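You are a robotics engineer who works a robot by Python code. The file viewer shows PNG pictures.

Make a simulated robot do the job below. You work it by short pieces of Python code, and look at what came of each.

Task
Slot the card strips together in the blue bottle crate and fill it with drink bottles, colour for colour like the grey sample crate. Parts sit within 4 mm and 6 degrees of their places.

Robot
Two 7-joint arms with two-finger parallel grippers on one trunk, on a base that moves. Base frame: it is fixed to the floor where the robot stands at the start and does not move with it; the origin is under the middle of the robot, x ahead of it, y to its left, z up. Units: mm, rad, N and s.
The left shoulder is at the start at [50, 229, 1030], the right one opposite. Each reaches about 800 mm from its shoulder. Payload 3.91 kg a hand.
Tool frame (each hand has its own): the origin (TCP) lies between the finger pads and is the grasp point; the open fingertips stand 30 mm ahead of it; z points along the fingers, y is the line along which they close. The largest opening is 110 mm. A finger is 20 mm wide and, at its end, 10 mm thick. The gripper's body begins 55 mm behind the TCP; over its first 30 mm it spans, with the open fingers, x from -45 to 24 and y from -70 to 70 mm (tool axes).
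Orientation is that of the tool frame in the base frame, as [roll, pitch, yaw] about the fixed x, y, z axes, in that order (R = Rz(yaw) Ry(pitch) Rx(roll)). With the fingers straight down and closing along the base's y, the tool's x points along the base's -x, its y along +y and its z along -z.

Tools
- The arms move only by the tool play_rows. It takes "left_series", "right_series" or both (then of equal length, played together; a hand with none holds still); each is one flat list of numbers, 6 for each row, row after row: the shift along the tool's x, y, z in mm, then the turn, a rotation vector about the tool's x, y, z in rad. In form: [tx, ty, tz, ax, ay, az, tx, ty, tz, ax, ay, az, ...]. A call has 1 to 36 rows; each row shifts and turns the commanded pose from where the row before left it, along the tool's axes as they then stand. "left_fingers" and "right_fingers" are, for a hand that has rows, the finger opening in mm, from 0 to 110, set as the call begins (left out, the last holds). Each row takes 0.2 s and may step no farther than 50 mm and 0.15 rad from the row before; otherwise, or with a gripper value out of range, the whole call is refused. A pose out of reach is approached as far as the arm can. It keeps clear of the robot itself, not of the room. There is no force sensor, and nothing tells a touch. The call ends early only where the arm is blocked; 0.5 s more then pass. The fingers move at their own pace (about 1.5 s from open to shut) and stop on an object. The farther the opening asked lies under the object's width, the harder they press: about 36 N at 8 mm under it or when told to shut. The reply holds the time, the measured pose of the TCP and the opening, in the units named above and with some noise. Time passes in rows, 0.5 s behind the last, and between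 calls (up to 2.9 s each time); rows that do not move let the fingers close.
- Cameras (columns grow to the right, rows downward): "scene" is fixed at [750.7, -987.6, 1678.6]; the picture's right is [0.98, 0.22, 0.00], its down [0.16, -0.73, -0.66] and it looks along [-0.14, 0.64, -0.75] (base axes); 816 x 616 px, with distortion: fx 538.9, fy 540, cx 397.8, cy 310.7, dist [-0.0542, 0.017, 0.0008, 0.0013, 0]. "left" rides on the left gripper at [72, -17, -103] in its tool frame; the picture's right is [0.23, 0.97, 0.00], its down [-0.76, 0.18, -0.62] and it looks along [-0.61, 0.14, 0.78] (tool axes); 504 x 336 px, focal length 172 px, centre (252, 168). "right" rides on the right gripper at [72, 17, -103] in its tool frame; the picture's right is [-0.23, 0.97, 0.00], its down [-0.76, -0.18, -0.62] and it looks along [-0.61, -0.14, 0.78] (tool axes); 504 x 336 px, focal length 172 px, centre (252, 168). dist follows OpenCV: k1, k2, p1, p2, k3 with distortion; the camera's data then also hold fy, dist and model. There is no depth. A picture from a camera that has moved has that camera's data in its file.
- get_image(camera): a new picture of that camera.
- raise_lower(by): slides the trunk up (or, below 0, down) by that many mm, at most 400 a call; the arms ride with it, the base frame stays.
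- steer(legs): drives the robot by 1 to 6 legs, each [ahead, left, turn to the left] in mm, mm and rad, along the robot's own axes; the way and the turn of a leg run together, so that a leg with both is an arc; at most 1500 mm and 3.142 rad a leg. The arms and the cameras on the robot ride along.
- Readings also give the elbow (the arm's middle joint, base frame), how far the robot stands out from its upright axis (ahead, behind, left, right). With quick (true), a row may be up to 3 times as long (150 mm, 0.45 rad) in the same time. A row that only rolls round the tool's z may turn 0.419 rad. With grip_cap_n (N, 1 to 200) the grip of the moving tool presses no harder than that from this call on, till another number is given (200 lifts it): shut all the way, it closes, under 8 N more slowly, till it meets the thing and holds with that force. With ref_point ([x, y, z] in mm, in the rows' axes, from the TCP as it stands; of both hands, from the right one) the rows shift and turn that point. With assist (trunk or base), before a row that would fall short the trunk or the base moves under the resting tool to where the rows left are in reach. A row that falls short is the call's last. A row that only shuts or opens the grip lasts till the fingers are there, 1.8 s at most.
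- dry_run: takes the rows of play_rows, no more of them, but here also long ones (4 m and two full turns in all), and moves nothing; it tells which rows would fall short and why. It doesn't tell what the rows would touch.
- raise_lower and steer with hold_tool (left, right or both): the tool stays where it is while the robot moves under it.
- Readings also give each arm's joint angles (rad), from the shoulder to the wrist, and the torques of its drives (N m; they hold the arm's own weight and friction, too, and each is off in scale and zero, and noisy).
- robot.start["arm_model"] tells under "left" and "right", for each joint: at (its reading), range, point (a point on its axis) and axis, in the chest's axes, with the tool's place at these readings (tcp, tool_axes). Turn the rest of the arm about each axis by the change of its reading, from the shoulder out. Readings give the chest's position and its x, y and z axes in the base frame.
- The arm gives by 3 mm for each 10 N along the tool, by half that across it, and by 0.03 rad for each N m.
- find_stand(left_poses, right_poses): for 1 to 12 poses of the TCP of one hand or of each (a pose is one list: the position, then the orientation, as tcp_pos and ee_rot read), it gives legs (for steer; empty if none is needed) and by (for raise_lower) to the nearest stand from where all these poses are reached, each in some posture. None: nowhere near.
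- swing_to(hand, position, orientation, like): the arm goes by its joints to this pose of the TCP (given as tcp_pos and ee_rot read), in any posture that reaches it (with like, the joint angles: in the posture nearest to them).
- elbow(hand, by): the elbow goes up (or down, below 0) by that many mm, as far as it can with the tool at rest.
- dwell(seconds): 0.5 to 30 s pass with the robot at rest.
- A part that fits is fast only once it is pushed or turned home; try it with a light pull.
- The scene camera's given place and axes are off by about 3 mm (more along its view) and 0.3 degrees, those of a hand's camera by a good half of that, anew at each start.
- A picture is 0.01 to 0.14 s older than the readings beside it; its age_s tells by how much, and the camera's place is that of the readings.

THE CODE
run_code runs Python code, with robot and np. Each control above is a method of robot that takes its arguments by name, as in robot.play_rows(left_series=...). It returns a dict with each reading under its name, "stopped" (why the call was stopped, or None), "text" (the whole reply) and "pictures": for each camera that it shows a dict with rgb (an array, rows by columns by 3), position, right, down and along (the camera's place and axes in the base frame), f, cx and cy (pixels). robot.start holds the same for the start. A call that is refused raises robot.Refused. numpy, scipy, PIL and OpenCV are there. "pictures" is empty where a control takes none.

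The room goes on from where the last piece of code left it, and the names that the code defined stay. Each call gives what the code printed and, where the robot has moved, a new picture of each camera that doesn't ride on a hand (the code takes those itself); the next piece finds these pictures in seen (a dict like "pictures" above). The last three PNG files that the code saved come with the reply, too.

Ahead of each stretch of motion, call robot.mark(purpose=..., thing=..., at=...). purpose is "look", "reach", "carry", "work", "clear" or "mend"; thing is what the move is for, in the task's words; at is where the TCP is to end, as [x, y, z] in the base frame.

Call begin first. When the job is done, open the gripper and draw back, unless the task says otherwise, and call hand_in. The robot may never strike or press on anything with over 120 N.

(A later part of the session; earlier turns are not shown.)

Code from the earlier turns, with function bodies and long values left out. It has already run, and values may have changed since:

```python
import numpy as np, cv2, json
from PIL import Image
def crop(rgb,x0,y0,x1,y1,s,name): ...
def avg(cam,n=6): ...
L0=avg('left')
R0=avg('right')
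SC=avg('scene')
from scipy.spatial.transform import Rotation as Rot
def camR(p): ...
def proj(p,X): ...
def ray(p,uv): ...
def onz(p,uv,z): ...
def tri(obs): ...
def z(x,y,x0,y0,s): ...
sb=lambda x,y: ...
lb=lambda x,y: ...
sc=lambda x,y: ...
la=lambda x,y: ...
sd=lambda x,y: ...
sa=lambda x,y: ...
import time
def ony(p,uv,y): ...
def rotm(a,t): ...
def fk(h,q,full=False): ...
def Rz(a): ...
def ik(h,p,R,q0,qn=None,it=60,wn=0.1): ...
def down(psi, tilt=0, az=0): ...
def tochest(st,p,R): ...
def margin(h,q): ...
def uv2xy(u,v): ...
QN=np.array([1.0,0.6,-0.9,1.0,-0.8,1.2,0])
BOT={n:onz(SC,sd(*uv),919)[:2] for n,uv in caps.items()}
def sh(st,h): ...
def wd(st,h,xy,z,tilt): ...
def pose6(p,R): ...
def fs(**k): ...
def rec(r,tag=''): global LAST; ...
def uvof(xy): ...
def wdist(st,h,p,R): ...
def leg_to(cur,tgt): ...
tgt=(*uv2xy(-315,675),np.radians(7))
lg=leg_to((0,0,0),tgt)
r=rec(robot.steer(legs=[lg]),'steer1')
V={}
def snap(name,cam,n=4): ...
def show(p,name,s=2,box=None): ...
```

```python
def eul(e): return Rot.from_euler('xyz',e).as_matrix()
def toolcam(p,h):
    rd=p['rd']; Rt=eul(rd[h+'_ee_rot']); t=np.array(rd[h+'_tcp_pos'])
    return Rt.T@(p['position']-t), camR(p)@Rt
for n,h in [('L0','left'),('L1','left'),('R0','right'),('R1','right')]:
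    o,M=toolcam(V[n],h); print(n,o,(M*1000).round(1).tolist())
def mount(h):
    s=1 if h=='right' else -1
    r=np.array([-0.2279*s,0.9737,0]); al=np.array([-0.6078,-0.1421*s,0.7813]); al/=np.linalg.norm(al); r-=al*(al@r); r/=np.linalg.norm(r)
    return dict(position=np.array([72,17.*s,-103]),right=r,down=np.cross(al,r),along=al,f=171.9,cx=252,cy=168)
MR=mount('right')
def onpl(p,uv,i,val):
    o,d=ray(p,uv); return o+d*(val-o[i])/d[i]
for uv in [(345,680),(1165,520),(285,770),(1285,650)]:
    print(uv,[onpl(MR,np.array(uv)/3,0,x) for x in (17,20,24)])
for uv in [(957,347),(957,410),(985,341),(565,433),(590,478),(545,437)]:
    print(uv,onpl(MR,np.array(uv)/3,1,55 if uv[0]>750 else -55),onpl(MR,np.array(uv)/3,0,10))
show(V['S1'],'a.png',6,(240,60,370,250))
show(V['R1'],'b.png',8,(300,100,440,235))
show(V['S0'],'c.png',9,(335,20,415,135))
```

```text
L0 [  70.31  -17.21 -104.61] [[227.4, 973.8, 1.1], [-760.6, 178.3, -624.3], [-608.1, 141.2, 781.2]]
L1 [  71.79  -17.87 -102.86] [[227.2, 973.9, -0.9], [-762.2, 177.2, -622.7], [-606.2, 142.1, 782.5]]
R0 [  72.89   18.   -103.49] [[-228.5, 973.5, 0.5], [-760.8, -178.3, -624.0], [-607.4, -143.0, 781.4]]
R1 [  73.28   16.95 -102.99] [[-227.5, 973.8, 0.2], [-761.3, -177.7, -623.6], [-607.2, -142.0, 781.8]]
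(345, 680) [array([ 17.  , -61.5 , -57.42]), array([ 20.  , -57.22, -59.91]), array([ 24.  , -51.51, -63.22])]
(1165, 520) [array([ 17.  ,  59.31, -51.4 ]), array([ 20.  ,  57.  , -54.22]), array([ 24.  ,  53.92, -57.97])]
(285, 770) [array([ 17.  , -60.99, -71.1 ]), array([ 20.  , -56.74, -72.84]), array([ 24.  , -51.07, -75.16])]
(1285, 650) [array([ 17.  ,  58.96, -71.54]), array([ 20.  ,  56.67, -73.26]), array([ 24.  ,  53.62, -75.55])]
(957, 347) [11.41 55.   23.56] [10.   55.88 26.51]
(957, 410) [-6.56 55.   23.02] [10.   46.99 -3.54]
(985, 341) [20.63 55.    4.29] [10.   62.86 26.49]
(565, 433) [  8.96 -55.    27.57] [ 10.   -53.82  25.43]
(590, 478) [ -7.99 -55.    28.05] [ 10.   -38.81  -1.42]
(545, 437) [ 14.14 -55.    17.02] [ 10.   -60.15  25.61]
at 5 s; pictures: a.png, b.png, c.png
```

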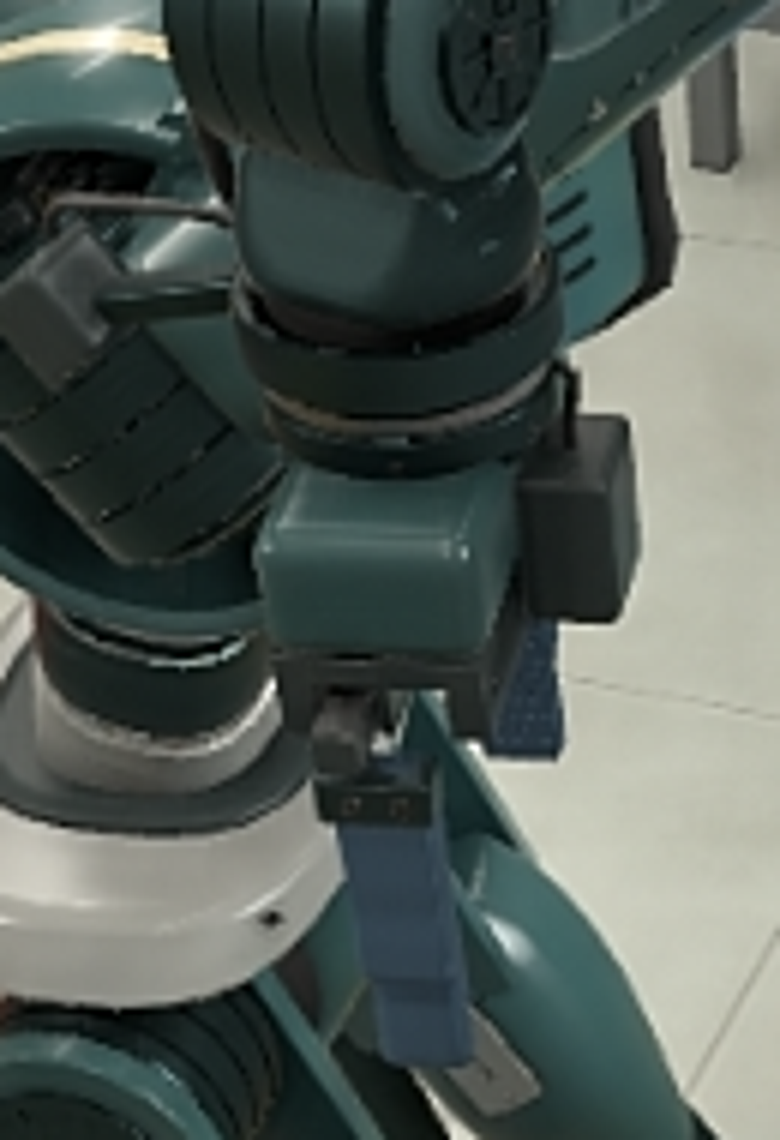

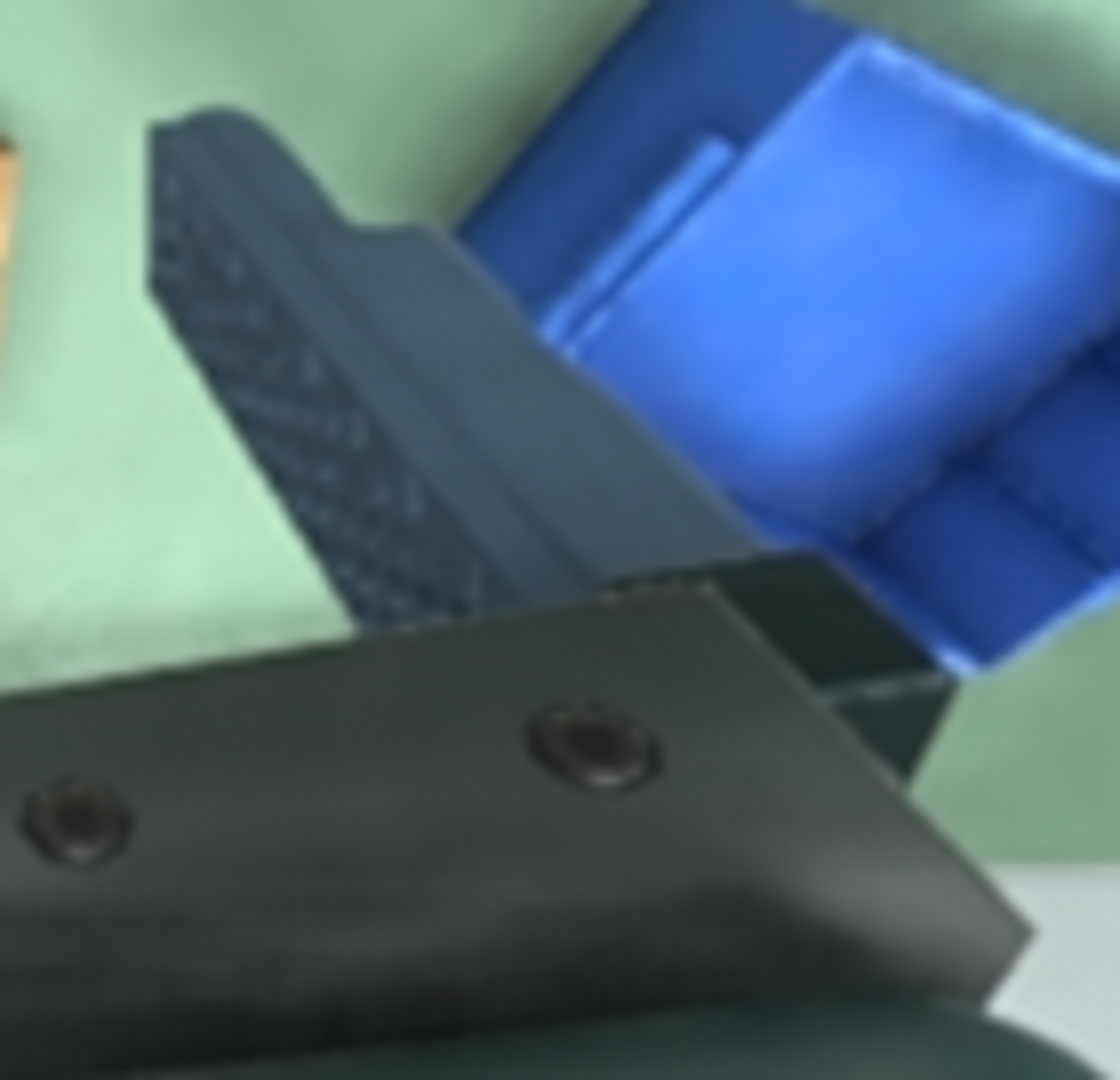

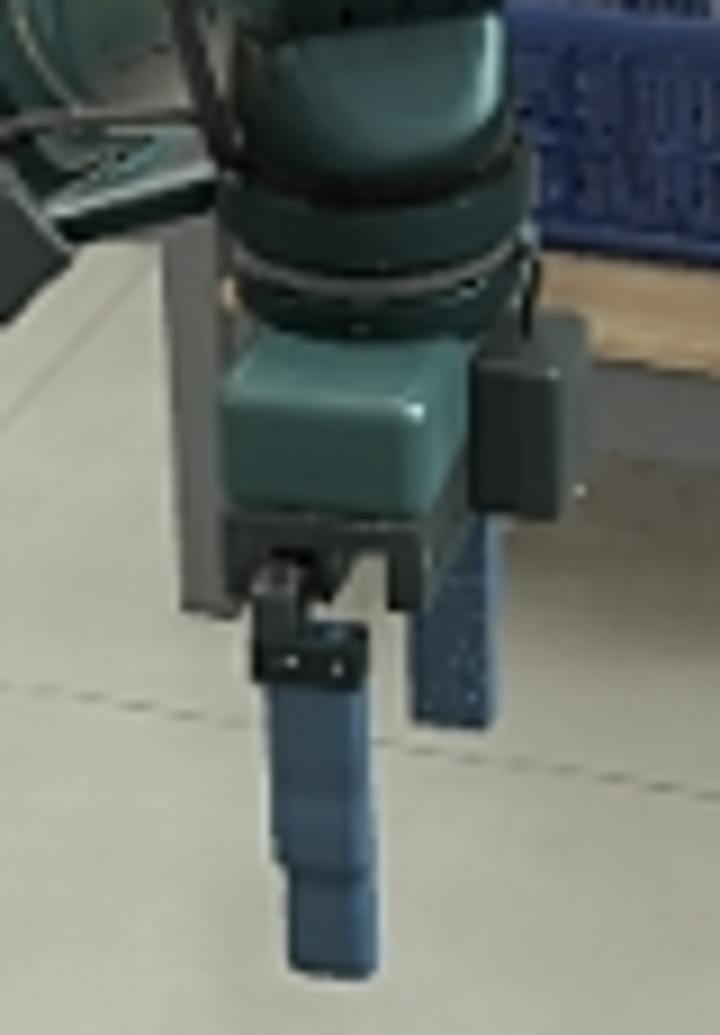

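```python
from scipy.ndimage import map_coordinates
MNT={h:mount(h) for h in ['left','right']}
def toolpose(p):
    # best tool pose of a hand picture: mean of the TCP reading and the camera reading
    h=p['cam']; rd=p['rd']; R1=eul(rd[h+'_ee_rot']); t1=np.array(rd[h+'_tcp_pos'],float)
    R2=camR(p).T@camR(MNT[h]); 
    R=Rot.from_matrix([R1,R2]).mean().as_matrix()
    t2=p['position']-R@MNT[h]['position']
    return (t1+t2)/2,R
class Par:
    def __init__(s): s.v={}; s.pri={}
    def add(s,n,val,sig=None,mean=None):
        s.v[n]=np.atleast_1d(np.array(val,float))
        if sig is not None: s.pri[n]=(s.v[n].copy() if mean is None else np.array(mean,float),np.broadcast_to(np.array(sig,float),s.v[n].shape))
PR=Par()
PR.add('m_left',np.zeros(6),[1.5]*3+[3]*3); PR.add('m_right',np.zeros(6),[1.5]*3+[3]*3); PR.add('m_scene',np.zeros(6),[3,3,5,5,5,5])  # mm, mrad in camera axes
def cam_of(name,v=None):
    v=v or PR.v; p=V[name]; h=p['cam']; m=v['m_'+h]
    if h=='scene':
        R=camR(SC); o=SC['position']; q=dict(f=SC['f'],fy=SC['fy'],cx=SC['cx'],cy=SC['cy'],dist=SC['dist'])
    else:
        if 'tp' not in p: p['tp']=toolpose(p)
        t,Rt=p['tp']; e=v.get('e_'+name,np.zeros(6))
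        Rt=Rot.from_rotvec(e[3:]/1000).as_matrix()@Rt; t=t+e[:3]
        R=camR(MNT[h])@Rt.T; o=t+Rt@MNT[h]['position']; q=dict(f=p['f'],cx=252,cy=168)
    o=o+R.T@m[:3]; R=Rot.from_rotvec(m[3:]/1000).as_matrix()@R
    q.update(position=o,right=R[0],down=R[1],along=R[2]); return q
def addview(name):
    if V[name]['cam']!='scene': PR.add('e_'+name,np.zeros(6),[0.4]*3+[0.6]*3)
def samp(img,uv):
    uv=np.asarray(uv); co=[uv[...,1]-0.5,uv[...,0]-0.5]
    return np.stack([map_coordinates(img[...,c].astype(float),co,order=1,mode='nearest') for c in range(3)],-1)
def profile(img,pt,n,half=4,tw=1.0):
    s=np.arange(-half,half+0.01,0.25); t=np.array([-n[1],n[0]]); w=np.linspace(-tw,tw,5)
    uv=pt+s[:,None,None]*n+w[None,:,None]*t
    return s,samp(img,uv).mean(1)
def edge1(s,f,search):
    # f falls or rises; returns the place of the strongest rise
    g=np.gradient(f,s); gs=np.convolve(g,[.25,.5,.75,1,.75,.5,.25],'same')/4
    ok=np.abs(s)<=search; i=np.where(ok)[0][np.argmax(gs[ok])]
    if abs(s[i])>search-0.2 or gs[i]<=0: return None,0
    c=s[i]
    for k in range(3):
        w=np.clip(g,0,None)*np.exp(-0.5*((s-c)/1.2)**2); c=(w*s).sum()/w.sum()
    return c,gs[i]
# model: functions of parameters giving 3D points
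PR.add('table',[510,-671,84.45,1447,760])
PR.add('crate',[782,100,62.4,314,187,98]); PR.add('rack',[740,-461,87.3,416,157,20]); PR.add('cap',[919,15.5])
for n in BOT: PR.add('b_'+n,BOT[n],20)
def axes(deg): a=np.radians(deg); return np.array([np.cos(a),np.sin(a),0]),np.array([np.sin(a),-np.cos(a),0])
def boxpt(v,key,abz):
    c=v[key]; a,b=axes(c[2]); abz=np.atleast_2d(abz)
    return np.array([c[0],c[1],v['table'][4]])+abz[:,:1]*c[3]/2*a+abz[:,1:2]*c[4]/2*b+abz[:,2:3]*c[5]*np.array([0,0,1.])
def tablept(v,key,ab):
    c=v['table']; a,b=axes(c[2]); return np.array([c[0],c[1],c[4]])+ab[:,:1]*c[3]*a+ab[:,1:2]*b
def cappt(v,key,ang):
    return np.c_[v[key][0]+v['cap'][1]*np.cos(ang),v[key][1]+v['cap'][1]*np.sin(ang),np.full(len(ang),v['cap'][0])]
def handmask(p):
    m=np.zeros(p['rgb'].shape[:2],np.uint8); h=p['cam']
    if h=='scene': return m
    g=p['rd'][h+'_finger_gap']/2
    for lo,hi in [((-11,g-1,-56),(11,g+16,29)),((-11,-g-16,-56),(11,-g+1,29)),((0,-72,-90),(22,72,-53))]:
        X=np.array([[x,y,z_] for x in (lo[0],hi[0]) for y in (lo[1],hi[1]) for z_ in (lo[2],hi[2])])
        cv2.fillConvexPoly(m,cv2.convexHull(proj(MNT[h],X).astype(np.int32)),1)
    m[255:]=1
    return cv2.dilate(m,np.ones((7,7),np.uint8))
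def vis(p,c,X,uv):
    if 'mask' not in p: p['mask']=handmask(p)
    H,W=p['mask'].shape
    if (X-c['position'])@c['along']<30 or not(5<uv[0]<W-5 and 5<uv[1]<H-5): return False
    return not p['mask'][int(uv[1]),int(uv[0])]
isgreen=lambda c:(c[1]-c[2]>6) and (c[1]-c[0]>14) and c[1]-c[2]<60
isblue=lambda c:(c[2]-c[1]>35) and c[2]-c[0]>50
isbrown=lambda c:(c[0]-c[1]>8) and (c[1]-c[2]>12) and c[0]-c[1]<65
def box_sil(key,c):
    out=[]; faces={}
    for i in range(3):
        for s in (-1,1):
            q=np.array([0,0,.5]); q2=q.copy()
            if i<2: q[i]=s; q2[i]=2*s
            else: q[2]=(s+1)/2; q2[2]=q[2]+s
            X,X2=boxpt(PR.v,key,[q,q2]); faces[i,s]=(c['position']-X)@(X2-X)>0
    for (i,s) in faces:
        for (j,t) in faces:
            if j>i and faces[i,s]!=faces[j,t]:
                k=3-i-j; a=np.zeros(3); a[i]=s; a[j]=t; b=a.copy(); a[k]=-1; b[k]=1
                for w in (a,b): w[2]=(w[2]+1)/2
                out.append((a,b,k))
    return out
def meas_box(name,key,search=3):
    p=V[name]; c=cam_of(name); obs=[]; ctr=proj(c,boxpt(PR.v,key,[0,0,.5]))[0]
    for a,b,k in box_sil(key,c):
        X=boxpt(PR.v,key,[a,b]); Ln=np.linalg.norm(X[0]-X[1]); 
        if Ln<30: continue
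        A=[];U=[];N=[]
        for t in np.linspace(0.07,0.93,int(Ln/12)):
            q=a+(b-a)*t
            if key=='crate' and k==1 and q[2]==1 and abs(q[1])<0.68: continue
            Xs=boxpt(PR.v,key,[q,q+(b-a)*0.01]); uv,uv2=proj(c,Xs)
            if not vis(p,c,Xs[0],uv): continue
            d=uv2-uv; n=np.array([d[1],-d[0]])/np.linalg.norm(d)
            if n@(uv-ctr)<0: n=-n
            s,pr=profile(p['rgb'],uv,n,search+3)
            f=pr[:,1]-pr[:,2] if key=='crate' else pr[:,1]-pr[:,0]
            e,g=edge1(s,f,search)
            if e is None: continue
            co=samp(p['rgb'],(uv+n*(e+2.5))[None])[0]; ci=samp(p['rgb'],(uv+n*(e-2))[None])[0]
            if key=='crate' and not(isblue(ci) and co[1]-co[2]>-6): continue
            if key!='crate' and not(isbrown(ci) and isgreen(co)): continue
            A.append(q);U.append(uv+n*e);N.append(n)
        if len(A)>=3: obs.append(dict(view=name,fn=boxpt,key=key,arg=np.array(A),uv=np.array(U),n=np.array(N),sig=0.1*np.sqrt(len(A))*(1.5 if a[2]+b[2]<2 else 1)))
    return obs
def meas_table(name,search=3):
    p=V[name]; c=cam_of(name); obs=[]; a_,b_=axes(PR.v['table'][2]); rel=c['position']-np.r_[PR.v['table'][:2],0]
    for a,b,okk,inn in [((0,0),(1,0),rel@b_>0,(0,5)),((1,0),(1,450),True,(-.005,0)),((0,0),(0,450),rel@a_>0,(.005,0))]:
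        if not okk: continue
        a=np.array(a,float);b=np.array(b,float);A=[];U=[];N=[]
        for t in np.linspace(0.02,0.98,50):
            q=a+(b-a)*t; Xs=tablept(PR.v,0,np.array([q,q+(b-a)*.005,q+inn])); uv,uv2,uv3=proj(c,Xs)
            if not vis(p,c,Xs[0],uv): continue
            d=uv2-uv; n=np.array([d[1],-d[0]])/np.linalg.norm(d)
            if n@(uv3-uv)>0: n=-n
            s,pr=profile(p['rgb'],uv,n,search+3); e,g=edge1(s,pr[:,0]-pr[:,1],search)
            if e is None: continue
            co=samp(p['rgb'],(uv+n*(e+2.5))[None])[0]; ci=samp(p['rgb'],(uv+n*(e-2.5))[None])[0]
            if not(isgreen(ci) and abs(co[1]-co[0])<12 and abs(co[1]-co[2])<25): continue
            A.append(q);U.append(uv+n*e);N.append(n)
        if len(A)>=4: obs.append(dict(view=name,fn=tablept,key='table',arg=np.array(A),uv=np.array(U),n=np.array(N),sig=0.2*np.sqrt(len(A))))
    return obs
def meas_cap(name,b,search=2):
    p=V[name]; c=cam_of(name); key='b_'+b; ang=np.linspace(0,2*np.pi,20,endpoint=False)
    X=cappt(PR.v,key,ang); uv=proj(c,X); uv2=proj(c,cappt(PR.v,key,ang+.01)); ctr=uv.mean(0)
    if not all(vis(p,c,x,u) for x,u in zip(X,uv)): return []
    c0=samp(p['rgb'],ctr[None])[0]; A=[];U=[];N=[]
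    if c0.max()-c0.min()<40: return []
    for t,u,u2 in zip(ang,uv,uv2):
        d=u2-u; n=np.array([d[1],-d[0]])/np.linalg.norm(d)
        if n@(u-ctr)<0: n=-n
        s,pr=profile(p['rgb'],u,n,search+2.5,0.5); dc=pr[-5]-c0
        if np.linalg.norm(dc)<15: continue
        e,g=edge1(s,(pr-c0)@dc/np.linalg.norm(dc),search)
        if e is None or g<6: continue
        A.append(t);U.append(u+n*e);N.append(n)
    if len(A)<11: return []
    return [dict(view=name,fn=cappt,key=key,arg=np.array(A),uv=np.array(U),n=np.array(N),sig=0.15*np.sqrt(len(A)))]
def resid(o,v,cams):
    return ((proj(cams[o['view']],o['fn'](v,o['key'],o['arg']))-o['uv'])*o['n']).sum(1)
def solve(obs,free=None,ret=False):
    names=[n for n in PR.v if free is None or n in free]; sz=[len(PR.v[n]) for n in names]; views=set(o['view'] for o in obs)
    def un(x):
        v=dict(PR.v); i=0
        for n,k in zip(names,sz): v[n]=x[i:i+k]; i+=k
        return v
    W=[np.ones(len(o['uv'])) for o in obs]
    def F(x):
        v=un(x); cams={n:cam_of(n,v) for n in views}
        r=[resid(o,v,cams)*w/o['sig'] for o,w in zip(obs,W)]
        r+=[(v[n]-PR.pri[n][0])/PR.pri[n][1] for n in names if n in PR.pri]
        return np.concatenate(r+[(x-x0)*1e-3])
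    x0=np.concatenate([PR.v[n] for n in names]); x=x0.copy()
    for it in range(3):
        r=F(x); J=np.array([(F(x+1e-3*e)-r)/1e-3 for e in np.eye(len(x))]).T
        x=x-np.linalg.lstsq(J,r,rcond=None)[0]
        v=un(x); cams={n:cam_of(n,v) for n in views}
        W=[1/np.sqrt(1+(resid(o,v,cams)/0.5)**2) for o in obs]
    PR.v.update({n:np.array(a) for n,a in un(x).items()})
    sd_=np.sqrt(np.diag(np.linalg.inv(J.T@J))); i=0; PR.sd={}
    for n,k in zip(names,sz): PR.sd[n]=sd_[i:i+k]; i+=k
def report(obs,keys):
    for k in keys: print(k,PR.v[k],'+-',PR.sd.get(k))
    cams={n:cam_of(n) for n in set(o['view'] for o in obs)}
    for n in sorted(cams):
        print(n,' '.join(f"{o['key']}:{resid(o,PR.v,cams).mean():.2f}/{resid(o,PR.v,cams).std():.2f}" for o in obs if o['view']==n))
def overlay(name,obs,fn,s=3,box=None,extra=None):
    p=V[name]; H,W=p['rgb'].shape[:2]; b=box or (0,0,W,H); c=cam_of(name)
    im=np.array(Image.fromarray(p['rgb'][b[1]:b[3],b[0]:b[2]]).resize(((b[2]-b[0])*s,(b[3]-b[1])*s),Image.BICUBIC))
    px=lambda u:tuple(int(round(t)) for t in (np.array(u)-b[:2])*s-0.5)
    for o in obs:
        if o['view']==name:
            for u in o['uv']: cv2.circle(im,px(u),1,(255,0,0),-1)
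            for u in proj(c,o['fn'](PR.v,o['key'],o['arg'])): cv2.circle(im,px(u),1,(255,255,0),-1)
    for X in (extra or []):
        uv=proj(c,X)
        if len(uv)==1: cv2.circle(im,px(uv[0]),2,(255,0,255),-1)
        for u,w in zip(uv[:-1],uv[1:]): cv2.line(im,px(u),px(w),(255,0,0),1,cv2.LINE_AA)
    Image.fromarray(im).save(fn)
VIEWS=['S0','L0','R0','L1','R1']
for n in VIEWS: addview(n)
def measure_all(views,search=3,bottles=None):
    obs=[]
    for n in views:
        obs+=meas_box(n,'crate',search)+meas_box(n,'rack',search)+meas_table(n,search)
        for b in (bottles or BOT): obs+=meas_cap(n,b,min(search,2))
    return obs
t=time.time()
for s_ in (3.5,2.5,2):
    OBS=measure_all(VIEWS,s_); solve(OBS)
print(time.time()-t)
report(OBS,['table','crate','rack','cap','m_scene','m_left','m_right','b_O3','b_O2','b_P4'])
overlay('L1',OBS,'a.png',3,(0,0,504,240)); overlay('R1',OBS,'b.png',3,(0,0,504,260)); overlay('S0',OBS,'c.png',3,(290,90,690,600))
```

```text
14.742608547210693
table [ 503.61 -666.04   84.48 1445.79  767.04] +- [1.88 2.56 0.11 3.81 1.85]
crate [779.51 102.51  62.34 315.62 190.88  96.3 ] +- [1.49 1.47 0.12 0.82 0.55 0.96]
rack [ 780.53 -464.75   87.15  423.8   245.62   14.71] +- [145.91   7.24   0.13   2.   292.19   2.05]
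cap [918.56  14.8 ] +- [1.69 0.08]
m_scene [ -0.65  -2.16 -13.06  -0.64   2.73  -0.42] +- [2.1  2.1  2.54 1.35 1.62 1.94]
m_left [ 0.35 -0.63  0.35 -1.62 -1.14  3.17] +- [1.3  1.25 1.3  2.   1.79 1.39]
m_right [ 0.21 -0.34  0.46 -1.46  1.47 -0.7 ] +- [1.34 1.29 1.36 2.35 2.13 1.8 ]
b_O3 [ 865.94 -469.37] +- [1.56 1.6 ]
b_O2 [ 860.05 -396.89] +- [1.53 1.57]
b_P4 [ 842.97 -541.46] +- [1.58 1.64]
L0 crate:-0.37/0.47 crate:0.13/0.21 crate:0.13/0.10 crate:-0.07/0.08 rack:-0.06/0.09 table:-0.06/0.16
L1 crate:-0.27/0.16 crate:-0.04/0.12 crate:0.14/0.14 crate:-0.06/0.27 rack:-0.02/0.19 table:-0.10/0.09 table:0.12/0.12 b_O1:-0.41/0.27 b_G1:-0.31/0.20 b_G2:-0.22/0.20 b_P1:-0.07/0.45 b_P2:-0.04/0.31
R1 crate:0.26/0.17 crate:0.06/0.12 crate:-0.09/0.11 rack:0.27/0.55 rack:-0.01/0.16 table:-0.00/0.08
S0 crate:-0.02/0.06 crate:0.07/0.06 crate:0.01/0.11 crate:0.02/0.06 crate:0.03/0.03 rack:-0.04/0.15 rack:-0.01/0.11 rack:0.02/0.05 table:0.15/0.16 table:-0.10/0.12 b_O1:-0.09/0.30 b_O2:-0.02/0.08 b_O3:0.06/0.11 b_P4:0.01/0.30 b_O5:0.07/0.14 b_G1:0.11/0.07 b_G2:0.07/0.12 b_G3:-0.02/0.16 b_G4:-0.04/0.15 b_G5:-0.02/0.38 b_P1:-0.09/0.40 b_P2:-0.06/0.36 b_O3b:-0.09/0.23 b_P4b:-0.05/0.27 b_P5:0.00/0.48
at 5 s; pictures: a.png, b.png, c.png
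```

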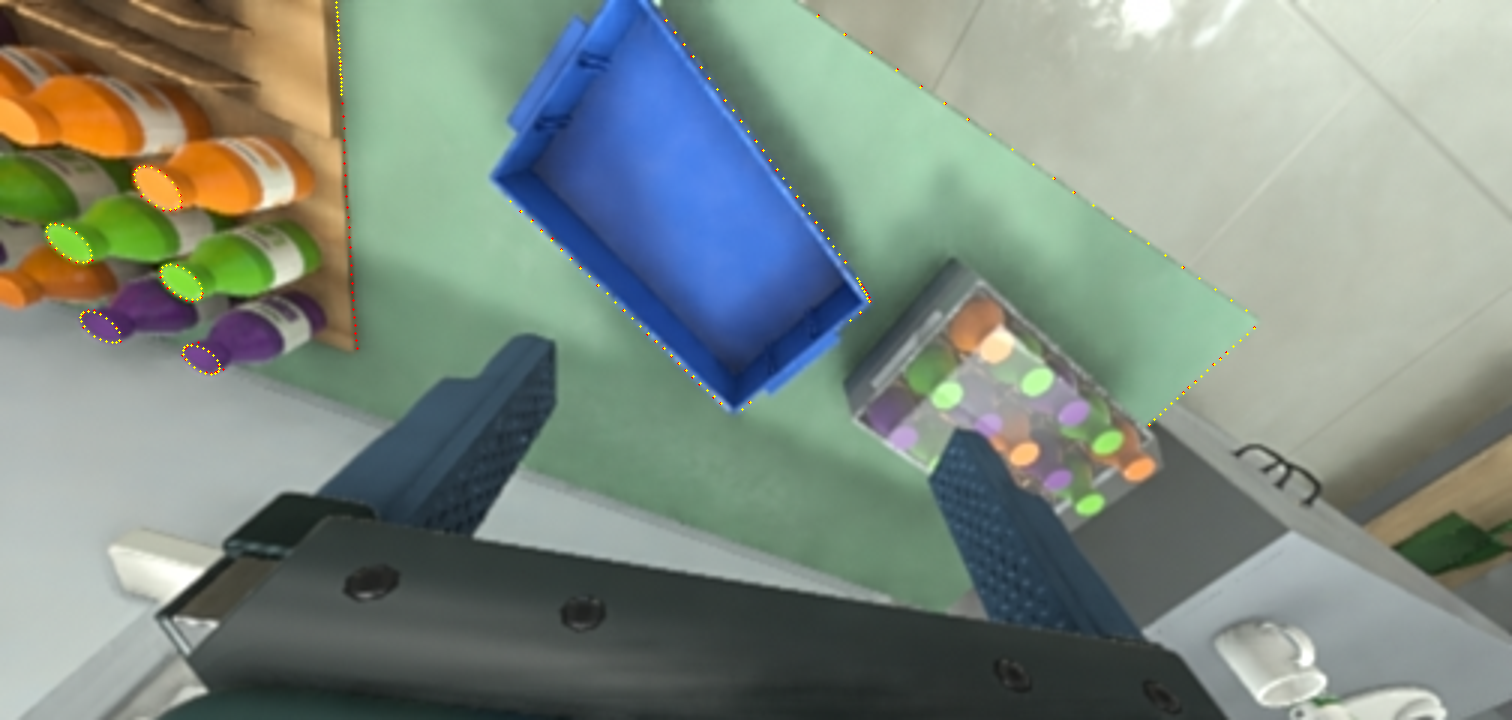

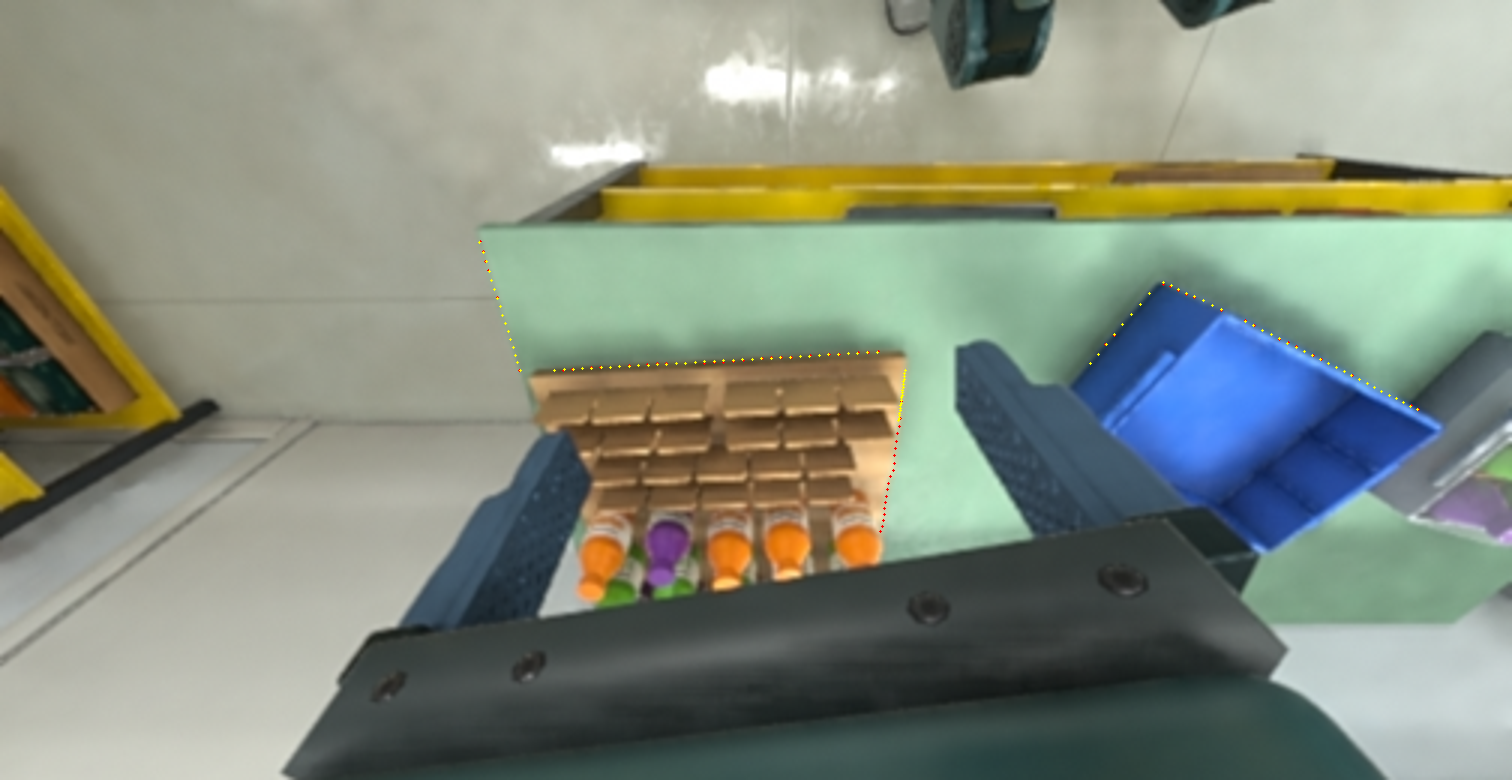

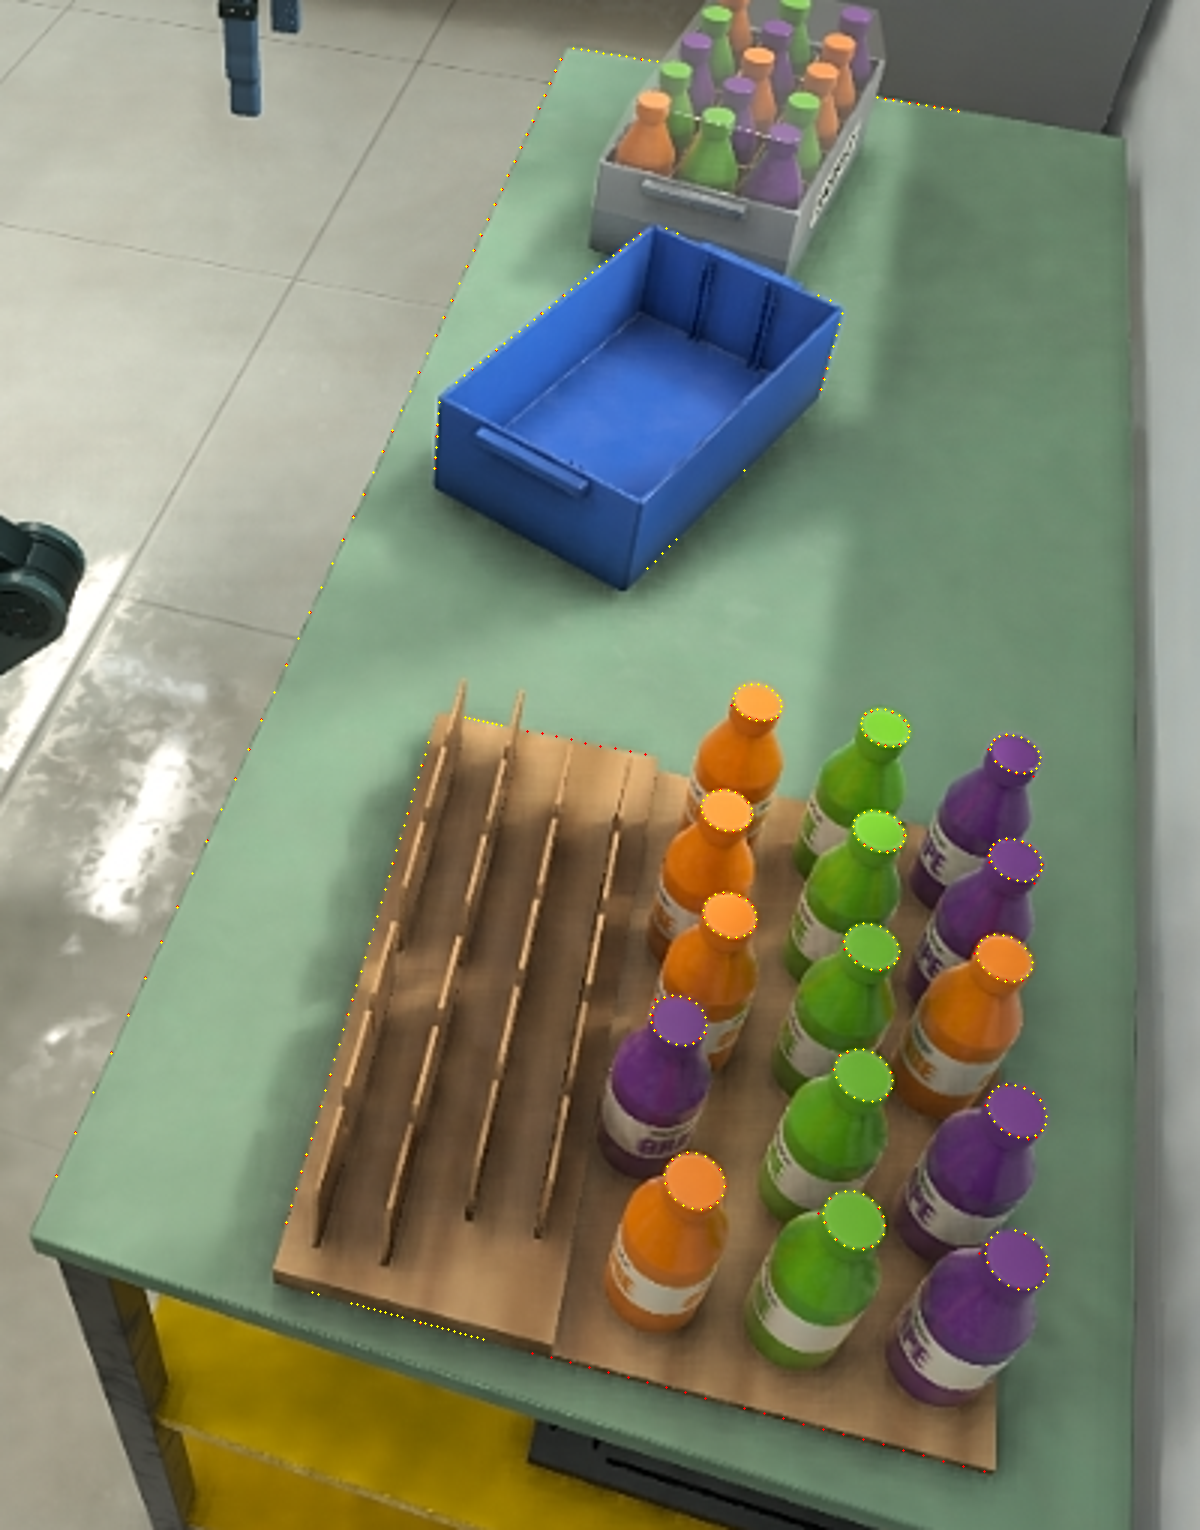

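```python
PR.add('rack',[737,-462,87.2,420,158,16],[1e3,1e3,1e3,1e3,2,1e3])
isgreen=lambda c:(c[1]-c[2]>2) and (c[1]-c[0]>6) and c[1]-c[2]<60
isblue=lambda c:(c[2]-c[1]>22) and c[2]-c[0]>35
import inspect
for s_ in (3,2):
    OBS=measure_all(VIEWS,s_); solve(OBS)
report(OBS,['table','crate','rack','cap','m_scene','m_left','m_right','b_O3','b_O2','b_P4'])
cS=cam_of('S0'); cR=cam_of('R1')
rb=lambda x,y:z(x,y,170,110,10)
# middles of the middle top segments
for n,u1,u2 in [('s1',sc(325,225),rb(1005,268)),('s2',sc(197,672),rb(358,298)),('s3',sc(427,243),rb(1000,382)),('s4',sc(308,702),rb(385,410)),('l1',sc(447,645),rb(703,490)),('l2',sc(561,672),rb(712,585))]:
    print(n,tri([(cS,u1),(cR,u2)]))
ST=[257,29.5,0.122,1200]
p=np.array([745,-471,1050.]); R=down(87.2)
q1,e1,e2=ik('right',*tochest(ST,p,R),QN,QN); q0=np.array(LAST['right_joint angles']); print(q1)
def world(st,p): return (Rz(st[2])@np.array(p).T).T+np.array([st[0],st[1],st[3]])
for t in np.linspace(0,1,9):
    pp,RR,Pj,A=fk('right',q0+(q1-q0)*t,True); print(world(ST,pp),world(ST,Pj[3]),RR[:,2])
```

```text
table [ 504.18 -670.58   84.49 1451.69  764.56] +- [1.82 1.92 0.11 3.45 1.63]
crate [780.4  102.26  62.33 315.47 190.31  97.63] +- [1.44 1.43 0.11 0.78 0.5  0.7 ]
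rack [ 738.25 -462.12   87.14  421.28  158.     17.8 ] +- [1.74 1.48 0.12 1.31 2.   1.28]
cap [918.24  14.75] +- [1.54 0.08]
m_scene [ 0.43 -1.79 -9.37 -0.54  2.32 -0.22] +- [2.06 1.94 2.33 1.32 1.57 1.86]
m_left [ 0.07 -1.24  1.24 -0.93 -0.54  3.36] +- [1.27 1.24 1.17 1.81 1.76 1.35]
m_right [ 0.02  0.29 -0.8  -0.84  4.34  0.2 ] +- [1.31 1.27 1.15 2.32 1.91 1.69]
b_O3 [ 866.54 -468.85] +- [1.53 1.56]
b_O2 [ 860.68 -396.61] +- [1.5  1.54]
b_P4 [ 843.64 -540.69] +- [1.54 1.6 ]
L0 crate:-0.57/0.49 crate:0.10/0.20 crate:0.11/0.12 crate:0.01/0.06 rack:-0.09/0.06 rack:-0.06/0.09 table:-0.07/0.16
L1 crate:-0.37/0.17 crate:-0.03/0.11 crate:0.05/0.13 crate:-0.14/0.28 rack:0.01/0.04 table:-0.12/0.12 table:0.12/0.23 b_O1:-0.42/0.23 b_G1:-0.32/0.18 b_G2:-0.24/0.20 b_P1:-0.08/0.45 b_P2:-0.06/0.30
R1 crate:0.22/0.20 crate:0.14/0.12 crate:-0.09/0.12 rack:0.06/0.03 rack:0.13/0.08 rack:0.06/0.17 table:-0.02/0.17
S0 crate:0.10/0.07 crate:-0.09/0.06 crate:0.03/0.07 crate:0.03/0.10 crate:0.03/0.06 crate:0.17/0.05 rack:-0.07/0.10 rack:-0.06/0.07 rack:0.01/0.05 table:0.20/0.19 table:-0.11/0.13 b_O1:-0.08/0.29 b_O2:-0.02/0.08 b_O3:0.06/0.11 b_P4:0.01/0.30 b_O5:0.08/0.14 b_G1:0.11/0.06 b_G2:0.07/0.12 b_G3:-0.02/0.16 b_G4:-0.04/0.15 b_G5:-0.01/0.38 b_P1:-0.09/0.40 b_P2:-0.10/0.45 b_O3b:-0.09/0.23 b_P4b:-0.05/0.27 b_P5:0.01/0.48
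s1 (array([ 684.85, -359.94,  851.43]), [1.1, 1.1])
s2 (array([ 674.4 , -558.77,  852.02]), [0.1, 0.1])
s3 (array([ 724.35, -362.95,  854.4 ]), [0.3, 0.3])
s4 (array([ 714.1 , -561.49,  852.9 ]), [0.8, 0.8])
l1 (array([ 771.46, -484.63,  803.63]), [22.1, 22.1])
l2 (array([ 813.14, -487.58,  806.7 ]), [22.3, 22.3])
[ 1.39  1.38 -1.22  1.37 -1.64  1.73 -1.42]
[ 503.24 -395.34 1217.24] [ 574.59 -104.74 1376.87] [ 0. -0. -1.]
[ 416.9  -517.45 1303.88] [ 599.69 -162.03 1359.02] [-0.3  -0.53 -0.79]
[ 325.71 -541.97 1464.15] [ 613.5  -219.03 1333.82] [-0.69 -0.69 -0.21]
[ 321.82 -453.19 1641.14] [ 615.25 -274.2  1304.24] [-0.77 -0.39  0.51]
[ 454.64 -311.83 1739.88] [ 604.69 -326.35 1273.25] [-0.31  0.11  0.95]
[ 673.51 -216.04 1685.95] [ 581.89 -374.4  1243.76] [0.44 0.43 0.79]
[ 851.89 -229.82 1485.95] [ 547.37 -417.17 1218.66] [0.92 0.39 0.1 ]
[ 879.63 -339.12 1233.89] [ 502.21 -453.18 1200.78] [ 0.73  0.14 -0.67]
[ 745. -471. 1050.] [ 448.32 -480.65 1192.67] [-0. -0. -1.]
at 5 s; pictures: none, as the robot has not moved
```

```python
CMD={}
def meas(h,r=None):
    r=r or LAST; return np.array(r[h+'_tcp_pos'],float),eul(r[h+'_ee_rot'])
CMD['left']=meas('left'); CMD['right']=meas('right')
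def swing(h,p,R,like):
    r=robot.swing_to(hand=h,position=[float(x) for x in p],orientation=[float(x) for x in Rot.from_matrix(R).as_euler('xyz')],like=[float(x) for x in like])
    CMD[h]=(np.array(p,float),R); return rec(r,'swing')
p=np.array([752,-471,1030.]); R=down(87.15)
q1,e1,e2=ik('right',*tochest(ST,p,R),QN,QN); print(q1)
robot.mark(purpose='reach',thing='long card strip',at=[761,-472,858])
try:
    r=swing('right',p,R,q1); print(r['text'])
except robot.Refused as e: print('refused',e)
```

```text
[ 1.34  1.36 -1.22  1.34 -1.65  1.68 -1.43]
time_s: 15.1
left_tcp_pos: [722.2, 146.5, 1296.2]
left_ee_rot: [-3.141, 0.001, -3.02]
left_finger_gap: 109.9
left_joint angles: [2.073, 0.215, -1.419, 1.105, -1.215, 2.005, -2.133]
left_joint torques: [14.45, 0.74, 4.27, -1.45, 0.12, 0.0, -0.09]
left_elbow: [537.1, 343.6, 1351.6]
right_tcp_pos: [753.4, -471.2, 1030.9]
right_ee_rot: [3.141, 0.0, 1.517]
right_finger_gap: 110.1
right_joint angles: [1.243, 1.346, -1.101, 1.333, -1.677, 1.696, -1.431]
right_joint torques: [7.91, 6.26, 5.22, -0.08, 0.02, -0.01, -0.11]
right_elbow: [455.7, -475.5, 1185.5]
trunk travel left (down, up): [-420.0, 83.0]
robot x, y, heading: [258.8, 27.6, 0.124]
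stands out: [524.0, 295.0, 343.0, 605.0]
chest position: [255.5, 31.2, 1202.1]
chest axes: [[0.9926, 0.1215, 0.0], [-0.1215, 0.9926, 0.0001], [0.0, -0.0001, 1.0]]
at 15 s; pictures: scene
```

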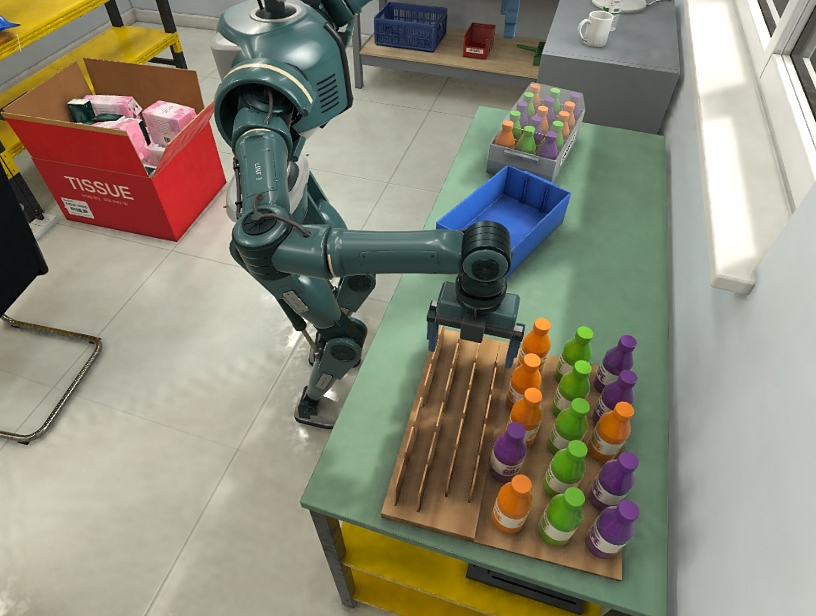

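```python
snap('R2','right'); snap('S2','scene'); snap('L1b','left')
show(V['R2'],'a.png',3,(0,0,504,260)); show(V['R2'],'b.png',7,(150,0,330,200))
print(toolcam(V['R2'],'right'))
```

```text
(array([  73.11,   16.95, -102.79]), array([[-0.23,  0.97, -0.  ],
       [-0.76, -0.18, -0.62],
       [-0.61, -0.14,  0.78]]))
at 15 s; pictures: a.png, b.png
```

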